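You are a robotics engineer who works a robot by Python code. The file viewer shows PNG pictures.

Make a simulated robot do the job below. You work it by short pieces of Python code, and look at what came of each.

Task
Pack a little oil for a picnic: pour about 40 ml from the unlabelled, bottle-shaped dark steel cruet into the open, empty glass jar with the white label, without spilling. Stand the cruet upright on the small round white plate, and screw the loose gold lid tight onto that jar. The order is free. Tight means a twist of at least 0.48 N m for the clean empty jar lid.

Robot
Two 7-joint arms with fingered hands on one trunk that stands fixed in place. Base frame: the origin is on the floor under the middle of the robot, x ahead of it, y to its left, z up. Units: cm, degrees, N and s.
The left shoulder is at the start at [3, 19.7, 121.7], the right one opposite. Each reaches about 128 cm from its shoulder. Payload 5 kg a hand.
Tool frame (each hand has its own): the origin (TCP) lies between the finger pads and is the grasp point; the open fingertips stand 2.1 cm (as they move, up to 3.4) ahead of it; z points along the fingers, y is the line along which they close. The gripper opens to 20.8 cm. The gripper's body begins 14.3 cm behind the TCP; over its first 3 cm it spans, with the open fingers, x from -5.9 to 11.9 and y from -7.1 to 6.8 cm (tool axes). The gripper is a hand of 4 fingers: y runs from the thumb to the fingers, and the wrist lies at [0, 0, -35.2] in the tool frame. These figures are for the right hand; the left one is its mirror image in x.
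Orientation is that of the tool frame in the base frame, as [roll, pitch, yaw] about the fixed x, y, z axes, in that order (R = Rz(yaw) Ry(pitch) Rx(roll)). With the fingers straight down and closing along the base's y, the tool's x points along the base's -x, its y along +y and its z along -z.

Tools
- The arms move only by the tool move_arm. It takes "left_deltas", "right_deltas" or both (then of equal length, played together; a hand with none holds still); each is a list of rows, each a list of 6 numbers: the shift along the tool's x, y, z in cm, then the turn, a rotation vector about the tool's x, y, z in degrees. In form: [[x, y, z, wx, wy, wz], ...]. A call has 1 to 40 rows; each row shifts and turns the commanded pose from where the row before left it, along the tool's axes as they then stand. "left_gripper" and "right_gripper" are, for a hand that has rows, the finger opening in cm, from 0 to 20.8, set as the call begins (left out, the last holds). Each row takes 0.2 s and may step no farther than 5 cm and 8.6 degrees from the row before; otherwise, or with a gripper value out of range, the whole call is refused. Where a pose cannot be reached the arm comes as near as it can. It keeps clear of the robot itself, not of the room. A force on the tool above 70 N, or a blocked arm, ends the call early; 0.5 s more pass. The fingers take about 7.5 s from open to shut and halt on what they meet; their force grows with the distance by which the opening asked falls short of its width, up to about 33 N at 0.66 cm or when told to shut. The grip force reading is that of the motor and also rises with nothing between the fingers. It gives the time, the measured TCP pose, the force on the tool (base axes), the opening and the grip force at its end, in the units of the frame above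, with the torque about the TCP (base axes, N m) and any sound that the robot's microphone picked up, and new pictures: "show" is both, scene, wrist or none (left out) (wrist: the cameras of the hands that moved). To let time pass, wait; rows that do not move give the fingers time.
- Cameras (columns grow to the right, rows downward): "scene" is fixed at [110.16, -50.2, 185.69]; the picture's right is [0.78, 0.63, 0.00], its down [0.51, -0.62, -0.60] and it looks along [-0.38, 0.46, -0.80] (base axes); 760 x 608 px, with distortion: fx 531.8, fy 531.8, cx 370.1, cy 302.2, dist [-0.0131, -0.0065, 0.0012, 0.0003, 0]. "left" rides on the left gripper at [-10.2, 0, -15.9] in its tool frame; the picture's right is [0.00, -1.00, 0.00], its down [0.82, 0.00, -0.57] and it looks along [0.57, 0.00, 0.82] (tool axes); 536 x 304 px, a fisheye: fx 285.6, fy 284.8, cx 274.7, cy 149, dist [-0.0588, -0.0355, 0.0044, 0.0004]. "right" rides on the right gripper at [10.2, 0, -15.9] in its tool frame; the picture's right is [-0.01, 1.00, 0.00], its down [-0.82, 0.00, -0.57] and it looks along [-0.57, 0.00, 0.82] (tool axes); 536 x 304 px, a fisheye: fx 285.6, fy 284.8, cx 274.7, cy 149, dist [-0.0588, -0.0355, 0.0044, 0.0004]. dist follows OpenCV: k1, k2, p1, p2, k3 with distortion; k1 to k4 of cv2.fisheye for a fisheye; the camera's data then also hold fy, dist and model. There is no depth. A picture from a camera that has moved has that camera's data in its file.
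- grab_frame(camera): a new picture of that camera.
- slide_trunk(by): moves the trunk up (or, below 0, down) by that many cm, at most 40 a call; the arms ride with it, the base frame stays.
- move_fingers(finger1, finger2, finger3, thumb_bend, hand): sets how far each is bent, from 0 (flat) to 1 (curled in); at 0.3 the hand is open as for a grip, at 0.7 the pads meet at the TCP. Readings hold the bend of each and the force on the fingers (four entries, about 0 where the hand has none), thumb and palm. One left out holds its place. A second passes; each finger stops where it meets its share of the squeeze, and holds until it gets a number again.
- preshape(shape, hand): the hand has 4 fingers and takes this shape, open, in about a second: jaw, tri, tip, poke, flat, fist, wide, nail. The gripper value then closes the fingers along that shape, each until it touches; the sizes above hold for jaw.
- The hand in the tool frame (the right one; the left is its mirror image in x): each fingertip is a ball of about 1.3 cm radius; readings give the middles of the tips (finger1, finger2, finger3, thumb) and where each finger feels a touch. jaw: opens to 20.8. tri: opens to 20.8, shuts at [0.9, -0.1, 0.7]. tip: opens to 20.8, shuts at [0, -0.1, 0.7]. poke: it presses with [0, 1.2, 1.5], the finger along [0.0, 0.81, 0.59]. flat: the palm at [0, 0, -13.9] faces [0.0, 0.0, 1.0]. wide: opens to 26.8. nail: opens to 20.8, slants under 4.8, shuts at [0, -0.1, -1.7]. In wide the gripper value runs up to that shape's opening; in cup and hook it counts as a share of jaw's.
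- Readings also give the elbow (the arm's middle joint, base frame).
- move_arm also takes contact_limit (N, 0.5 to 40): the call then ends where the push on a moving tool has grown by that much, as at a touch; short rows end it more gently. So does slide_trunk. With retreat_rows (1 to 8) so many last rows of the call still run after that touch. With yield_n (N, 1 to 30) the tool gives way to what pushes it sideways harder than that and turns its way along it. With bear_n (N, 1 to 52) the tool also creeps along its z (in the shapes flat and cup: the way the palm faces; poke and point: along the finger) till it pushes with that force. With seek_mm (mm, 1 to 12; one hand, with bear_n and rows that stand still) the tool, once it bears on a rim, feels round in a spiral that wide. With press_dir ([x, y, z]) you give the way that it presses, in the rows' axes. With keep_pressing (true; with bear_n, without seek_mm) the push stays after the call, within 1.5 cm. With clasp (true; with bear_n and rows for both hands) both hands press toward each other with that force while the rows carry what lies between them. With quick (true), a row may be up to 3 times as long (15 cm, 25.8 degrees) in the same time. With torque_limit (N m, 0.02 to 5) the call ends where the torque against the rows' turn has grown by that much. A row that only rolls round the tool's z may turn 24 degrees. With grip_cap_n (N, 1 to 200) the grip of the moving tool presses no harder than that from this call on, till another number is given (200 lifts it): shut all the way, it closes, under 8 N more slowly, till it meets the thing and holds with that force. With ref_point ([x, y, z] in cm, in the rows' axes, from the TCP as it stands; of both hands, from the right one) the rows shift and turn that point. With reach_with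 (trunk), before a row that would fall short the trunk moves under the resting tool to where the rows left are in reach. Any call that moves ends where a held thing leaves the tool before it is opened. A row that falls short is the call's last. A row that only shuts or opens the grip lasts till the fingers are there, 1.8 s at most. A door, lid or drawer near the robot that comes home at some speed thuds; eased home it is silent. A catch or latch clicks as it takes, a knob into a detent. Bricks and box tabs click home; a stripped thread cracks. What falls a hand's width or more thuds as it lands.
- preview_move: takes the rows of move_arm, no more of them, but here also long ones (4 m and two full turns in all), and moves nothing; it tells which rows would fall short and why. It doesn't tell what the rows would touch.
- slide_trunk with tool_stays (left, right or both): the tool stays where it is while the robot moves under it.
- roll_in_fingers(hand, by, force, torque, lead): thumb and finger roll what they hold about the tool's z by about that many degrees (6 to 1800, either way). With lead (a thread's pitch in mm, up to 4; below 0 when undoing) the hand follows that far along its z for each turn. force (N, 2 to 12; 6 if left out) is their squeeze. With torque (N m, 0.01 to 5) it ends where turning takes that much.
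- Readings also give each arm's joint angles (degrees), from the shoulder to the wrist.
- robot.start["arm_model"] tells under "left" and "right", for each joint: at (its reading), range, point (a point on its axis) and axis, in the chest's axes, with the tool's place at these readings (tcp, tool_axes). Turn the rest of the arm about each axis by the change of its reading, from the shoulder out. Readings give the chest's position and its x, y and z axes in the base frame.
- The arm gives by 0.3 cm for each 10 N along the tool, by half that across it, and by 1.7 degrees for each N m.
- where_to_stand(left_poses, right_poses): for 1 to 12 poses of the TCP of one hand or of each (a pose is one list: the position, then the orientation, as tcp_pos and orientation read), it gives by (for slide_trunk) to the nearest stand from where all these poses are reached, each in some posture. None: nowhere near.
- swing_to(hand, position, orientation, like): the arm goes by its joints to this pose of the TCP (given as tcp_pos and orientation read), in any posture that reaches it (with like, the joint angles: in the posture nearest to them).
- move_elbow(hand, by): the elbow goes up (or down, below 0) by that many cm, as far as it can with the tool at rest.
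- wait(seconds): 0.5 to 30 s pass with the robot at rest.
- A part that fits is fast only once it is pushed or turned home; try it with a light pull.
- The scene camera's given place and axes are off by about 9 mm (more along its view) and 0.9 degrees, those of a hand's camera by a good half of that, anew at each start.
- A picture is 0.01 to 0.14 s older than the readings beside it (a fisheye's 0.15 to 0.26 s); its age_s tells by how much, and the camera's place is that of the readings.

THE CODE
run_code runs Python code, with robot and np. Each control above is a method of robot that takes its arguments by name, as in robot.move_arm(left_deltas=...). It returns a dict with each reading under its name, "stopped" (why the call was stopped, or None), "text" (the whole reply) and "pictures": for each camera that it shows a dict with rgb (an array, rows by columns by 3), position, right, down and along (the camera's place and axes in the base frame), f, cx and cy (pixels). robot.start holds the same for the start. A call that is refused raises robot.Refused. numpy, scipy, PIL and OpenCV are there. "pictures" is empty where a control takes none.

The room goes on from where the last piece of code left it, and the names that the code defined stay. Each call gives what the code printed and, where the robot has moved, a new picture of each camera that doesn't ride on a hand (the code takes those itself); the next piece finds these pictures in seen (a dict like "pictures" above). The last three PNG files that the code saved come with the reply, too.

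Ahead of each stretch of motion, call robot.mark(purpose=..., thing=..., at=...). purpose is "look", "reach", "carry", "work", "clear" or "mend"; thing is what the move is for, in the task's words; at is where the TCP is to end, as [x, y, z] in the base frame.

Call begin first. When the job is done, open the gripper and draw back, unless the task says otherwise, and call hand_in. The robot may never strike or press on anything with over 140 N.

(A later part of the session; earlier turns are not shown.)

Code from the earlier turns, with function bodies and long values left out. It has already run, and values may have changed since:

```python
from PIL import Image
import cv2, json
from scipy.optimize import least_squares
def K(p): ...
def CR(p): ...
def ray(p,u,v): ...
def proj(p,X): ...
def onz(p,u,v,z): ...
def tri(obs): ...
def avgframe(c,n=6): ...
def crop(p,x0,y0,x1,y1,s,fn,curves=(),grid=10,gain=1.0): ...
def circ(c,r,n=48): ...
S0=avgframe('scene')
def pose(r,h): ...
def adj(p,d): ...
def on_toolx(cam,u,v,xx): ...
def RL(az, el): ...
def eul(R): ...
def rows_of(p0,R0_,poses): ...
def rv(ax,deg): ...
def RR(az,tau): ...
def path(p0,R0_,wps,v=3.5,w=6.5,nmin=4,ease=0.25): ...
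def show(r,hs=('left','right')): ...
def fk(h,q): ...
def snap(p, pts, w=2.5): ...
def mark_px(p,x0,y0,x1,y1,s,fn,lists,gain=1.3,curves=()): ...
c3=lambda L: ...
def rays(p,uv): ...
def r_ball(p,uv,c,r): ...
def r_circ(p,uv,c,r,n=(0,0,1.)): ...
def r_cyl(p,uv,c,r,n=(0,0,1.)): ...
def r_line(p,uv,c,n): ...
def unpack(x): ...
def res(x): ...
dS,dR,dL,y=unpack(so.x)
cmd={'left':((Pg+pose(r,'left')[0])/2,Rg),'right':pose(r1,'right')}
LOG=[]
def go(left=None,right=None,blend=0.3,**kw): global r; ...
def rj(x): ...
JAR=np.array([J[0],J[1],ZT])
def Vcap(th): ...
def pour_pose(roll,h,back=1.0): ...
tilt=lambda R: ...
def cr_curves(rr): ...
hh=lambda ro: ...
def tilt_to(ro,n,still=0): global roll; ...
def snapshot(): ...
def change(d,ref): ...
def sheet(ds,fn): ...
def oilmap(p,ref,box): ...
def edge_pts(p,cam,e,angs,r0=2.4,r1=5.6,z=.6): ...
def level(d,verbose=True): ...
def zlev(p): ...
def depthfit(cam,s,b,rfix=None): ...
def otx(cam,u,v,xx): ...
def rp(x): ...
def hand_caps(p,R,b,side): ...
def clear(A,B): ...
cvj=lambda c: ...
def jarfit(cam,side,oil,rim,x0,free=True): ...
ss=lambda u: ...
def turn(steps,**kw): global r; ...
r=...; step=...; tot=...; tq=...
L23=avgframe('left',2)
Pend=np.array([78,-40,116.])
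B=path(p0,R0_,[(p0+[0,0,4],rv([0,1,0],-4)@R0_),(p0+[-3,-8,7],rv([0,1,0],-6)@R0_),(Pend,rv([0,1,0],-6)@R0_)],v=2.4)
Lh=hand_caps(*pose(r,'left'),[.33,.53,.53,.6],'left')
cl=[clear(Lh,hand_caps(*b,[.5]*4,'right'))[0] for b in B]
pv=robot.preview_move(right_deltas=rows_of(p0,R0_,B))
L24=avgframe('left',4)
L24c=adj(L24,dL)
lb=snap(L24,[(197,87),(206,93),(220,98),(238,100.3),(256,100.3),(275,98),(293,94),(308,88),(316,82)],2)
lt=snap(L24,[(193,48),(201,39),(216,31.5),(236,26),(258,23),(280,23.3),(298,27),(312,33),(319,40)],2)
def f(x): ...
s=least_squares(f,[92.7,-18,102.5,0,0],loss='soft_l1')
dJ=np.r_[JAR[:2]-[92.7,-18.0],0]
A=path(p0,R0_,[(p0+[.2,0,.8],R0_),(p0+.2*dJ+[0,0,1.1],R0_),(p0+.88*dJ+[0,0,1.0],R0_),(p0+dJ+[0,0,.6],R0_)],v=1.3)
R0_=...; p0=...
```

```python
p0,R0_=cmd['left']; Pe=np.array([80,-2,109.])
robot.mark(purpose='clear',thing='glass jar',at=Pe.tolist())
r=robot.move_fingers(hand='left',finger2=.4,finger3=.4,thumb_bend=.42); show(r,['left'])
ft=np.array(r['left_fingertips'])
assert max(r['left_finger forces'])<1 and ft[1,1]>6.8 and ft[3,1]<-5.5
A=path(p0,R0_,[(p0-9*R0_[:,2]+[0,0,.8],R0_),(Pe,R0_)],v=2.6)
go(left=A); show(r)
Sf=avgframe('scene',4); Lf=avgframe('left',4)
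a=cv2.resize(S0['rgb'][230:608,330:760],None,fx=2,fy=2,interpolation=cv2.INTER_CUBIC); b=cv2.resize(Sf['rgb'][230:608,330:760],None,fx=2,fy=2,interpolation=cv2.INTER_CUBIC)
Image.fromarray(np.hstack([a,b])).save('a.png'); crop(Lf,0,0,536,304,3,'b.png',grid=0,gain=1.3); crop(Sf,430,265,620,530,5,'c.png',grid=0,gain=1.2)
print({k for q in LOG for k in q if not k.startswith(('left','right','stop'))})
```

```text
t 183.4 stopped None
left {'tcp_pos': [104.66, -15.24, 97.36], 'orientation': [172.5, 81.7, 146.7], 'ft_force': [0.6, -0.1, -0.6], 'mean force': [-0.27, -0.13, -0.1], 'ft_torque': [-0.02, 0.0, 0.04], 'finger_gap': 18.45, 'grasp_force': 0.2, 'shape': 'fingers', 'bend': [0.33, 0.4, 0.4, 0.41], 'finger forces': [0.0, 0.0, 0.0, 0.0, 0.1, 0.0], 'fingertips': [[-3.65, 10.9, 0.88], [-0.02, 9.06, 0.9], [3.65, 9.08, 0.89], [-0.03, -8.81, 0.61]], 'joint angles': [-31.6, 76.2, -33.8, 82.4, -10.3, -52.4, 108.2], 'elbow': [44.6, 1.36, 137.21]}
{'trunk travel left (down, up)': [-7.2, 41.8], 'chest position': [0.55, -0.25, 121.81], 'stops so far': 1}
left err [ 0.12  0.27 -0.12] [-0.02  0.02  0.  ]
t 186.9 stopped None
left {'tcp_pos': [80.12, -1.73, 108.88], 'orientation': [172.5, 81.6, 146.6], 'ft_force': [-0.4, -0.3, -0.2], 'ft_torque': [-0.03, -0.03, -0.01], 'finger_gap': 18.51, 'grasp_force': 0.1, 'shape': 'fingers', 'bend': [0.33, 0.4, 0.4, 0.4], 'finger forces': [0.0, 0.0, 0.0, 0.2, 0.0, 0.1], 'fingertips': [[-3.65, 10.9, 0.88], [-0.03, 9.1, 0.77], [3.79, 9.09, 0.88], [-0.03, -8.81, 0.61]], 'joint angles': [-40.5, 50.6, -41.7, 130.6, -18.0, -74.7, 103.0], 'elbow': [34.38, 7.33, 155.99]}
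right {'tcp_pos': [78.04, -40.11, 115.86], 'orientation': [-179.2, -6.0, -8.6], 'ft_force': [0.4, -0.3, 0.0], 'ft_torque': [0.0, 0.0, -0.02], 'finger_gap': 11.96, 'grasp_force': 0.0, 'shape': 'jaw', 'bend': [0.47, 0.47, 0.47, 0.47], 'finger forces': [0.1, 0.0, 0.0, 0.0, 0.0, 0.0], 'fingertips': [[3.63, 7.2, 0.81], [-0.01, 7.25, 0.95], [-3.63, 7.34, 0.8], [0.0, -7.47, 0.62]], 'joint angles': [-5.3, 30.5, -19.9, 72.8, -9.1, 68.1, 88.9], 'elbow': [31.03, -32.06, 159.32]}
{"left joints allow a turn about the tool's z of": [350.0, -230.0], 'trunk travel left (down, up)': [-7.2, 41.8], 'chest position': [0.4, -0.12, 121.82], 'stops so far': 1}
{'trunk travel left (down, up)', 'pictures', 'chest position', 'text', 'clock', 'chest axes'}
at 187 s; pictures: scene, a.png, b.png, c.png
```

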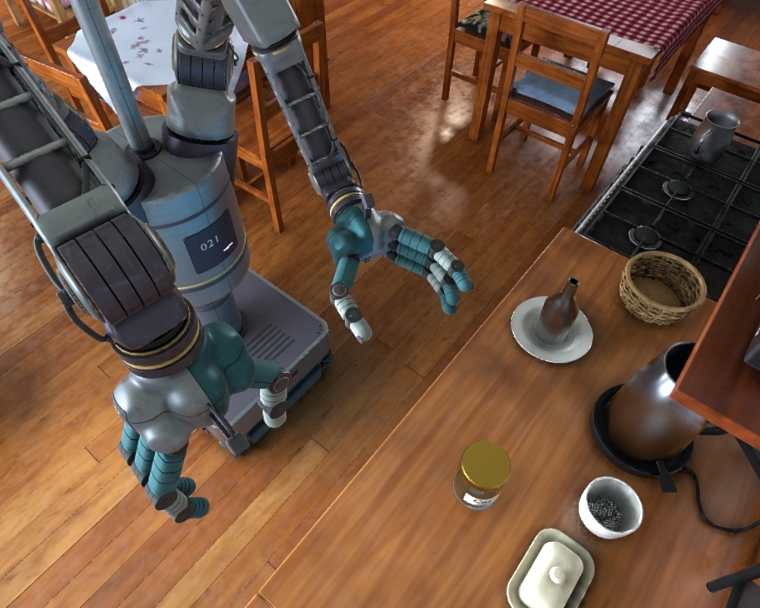

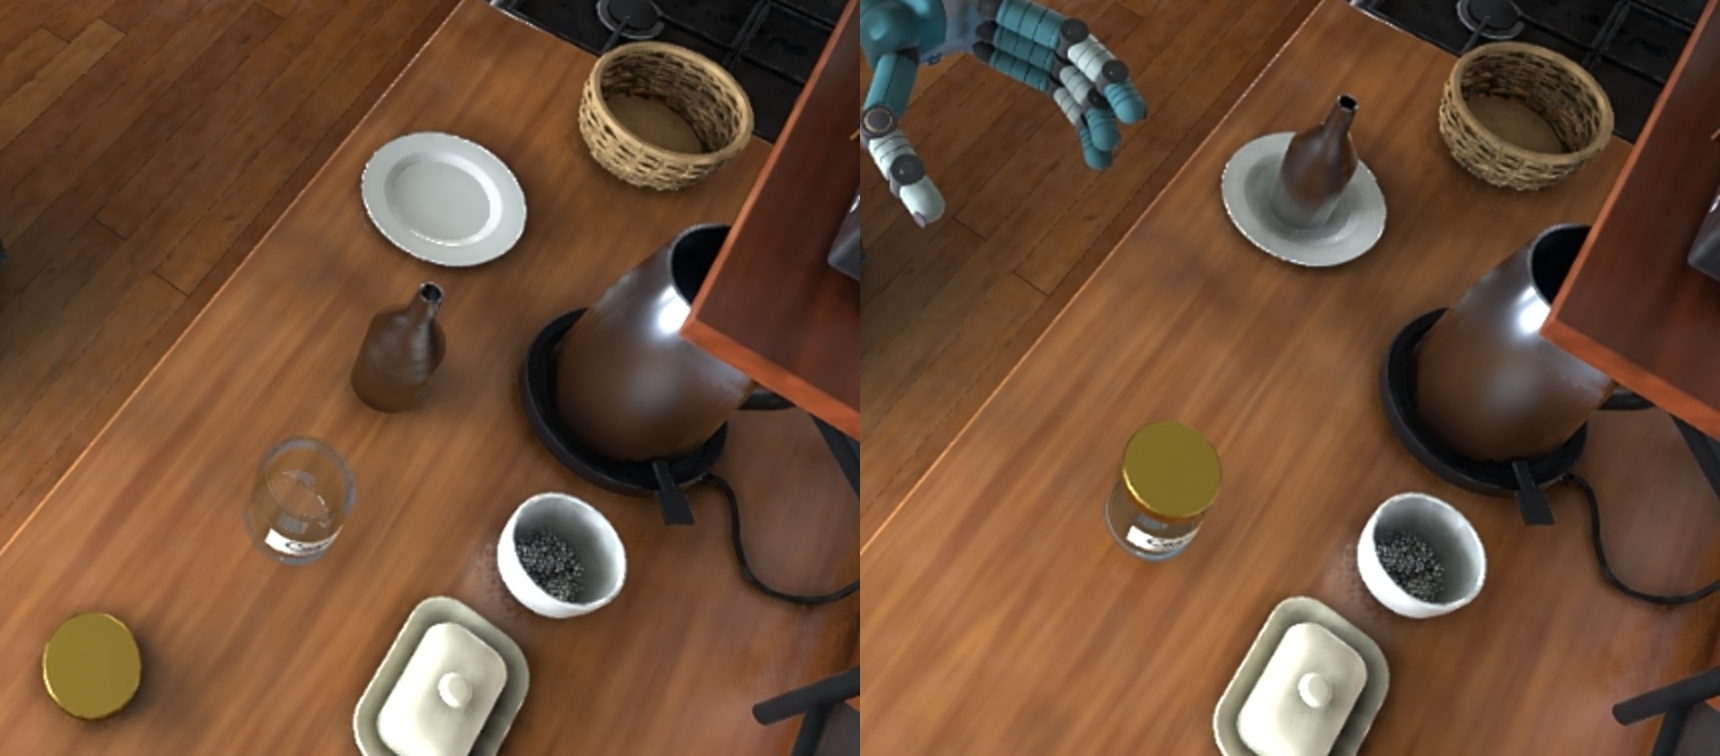

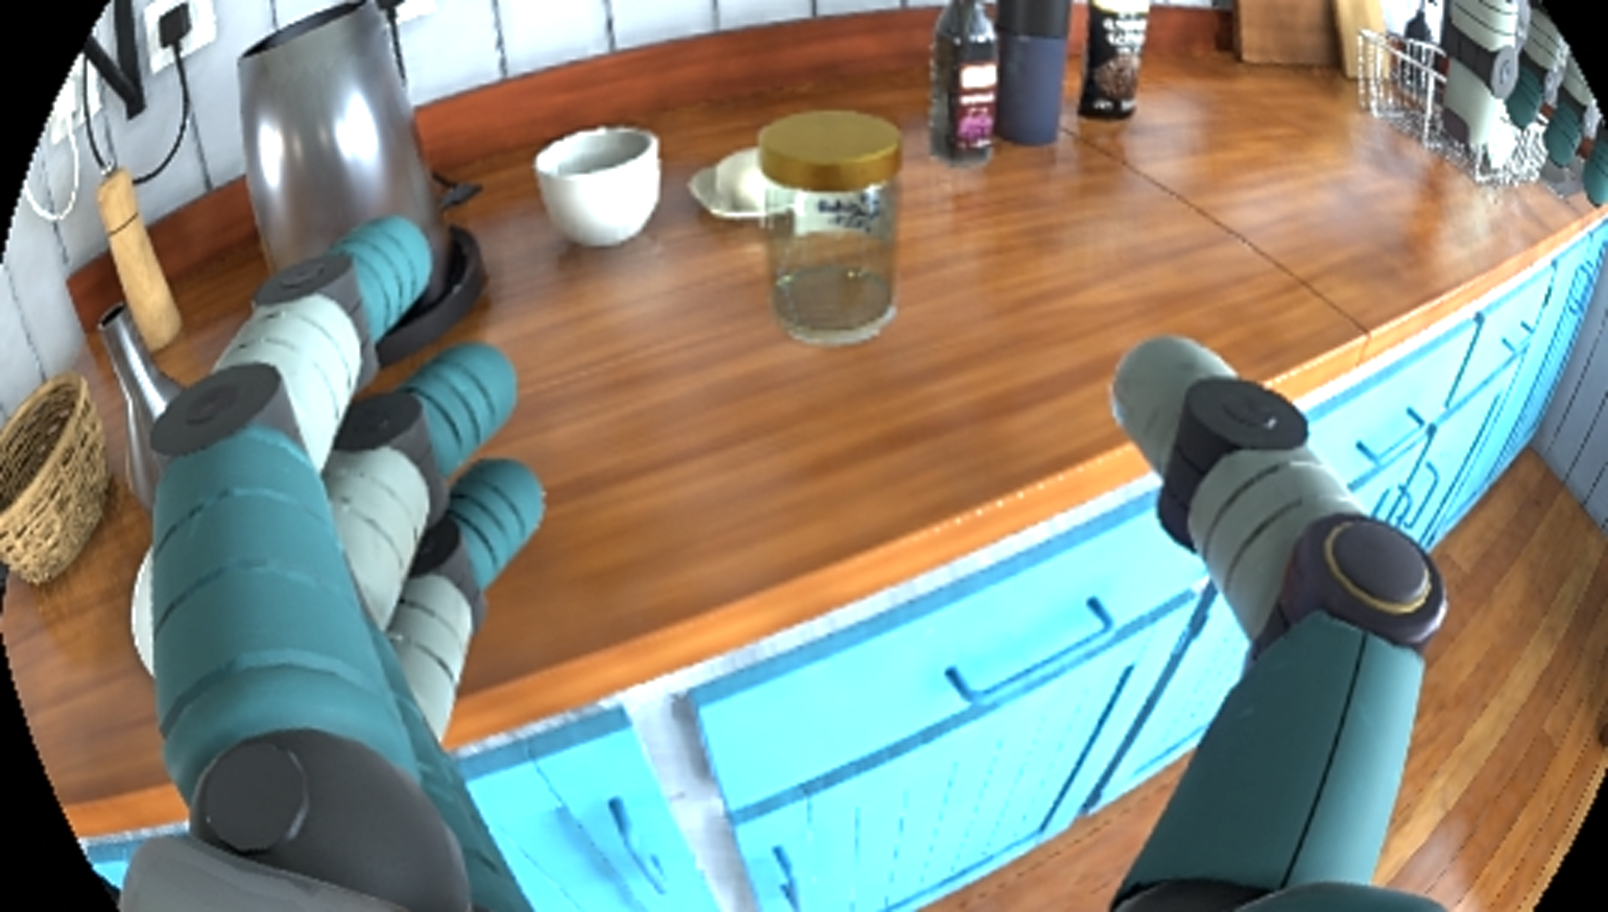

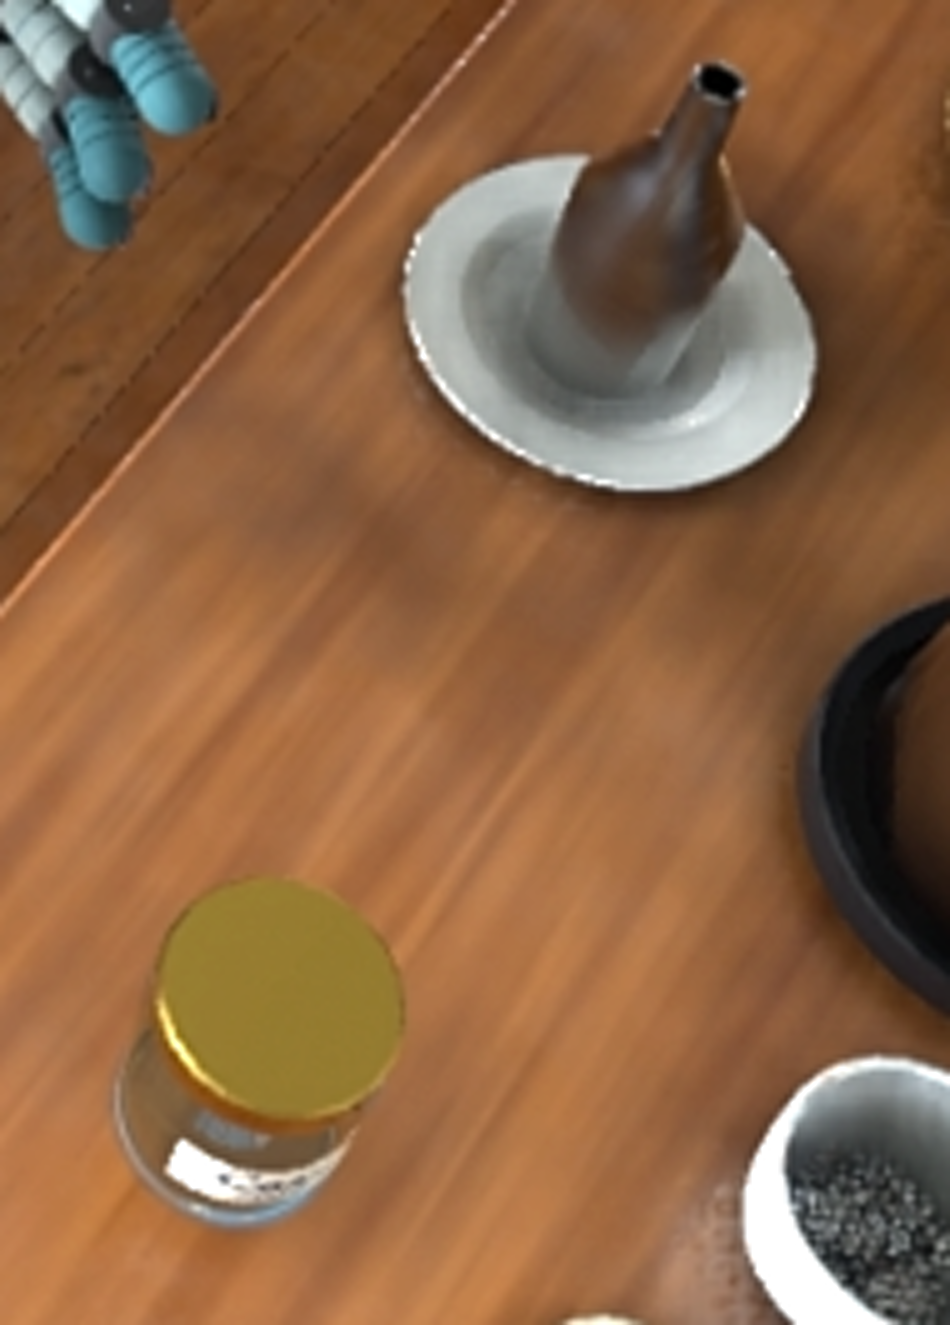

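Request:
hand_in()

```text
Handed in.
```

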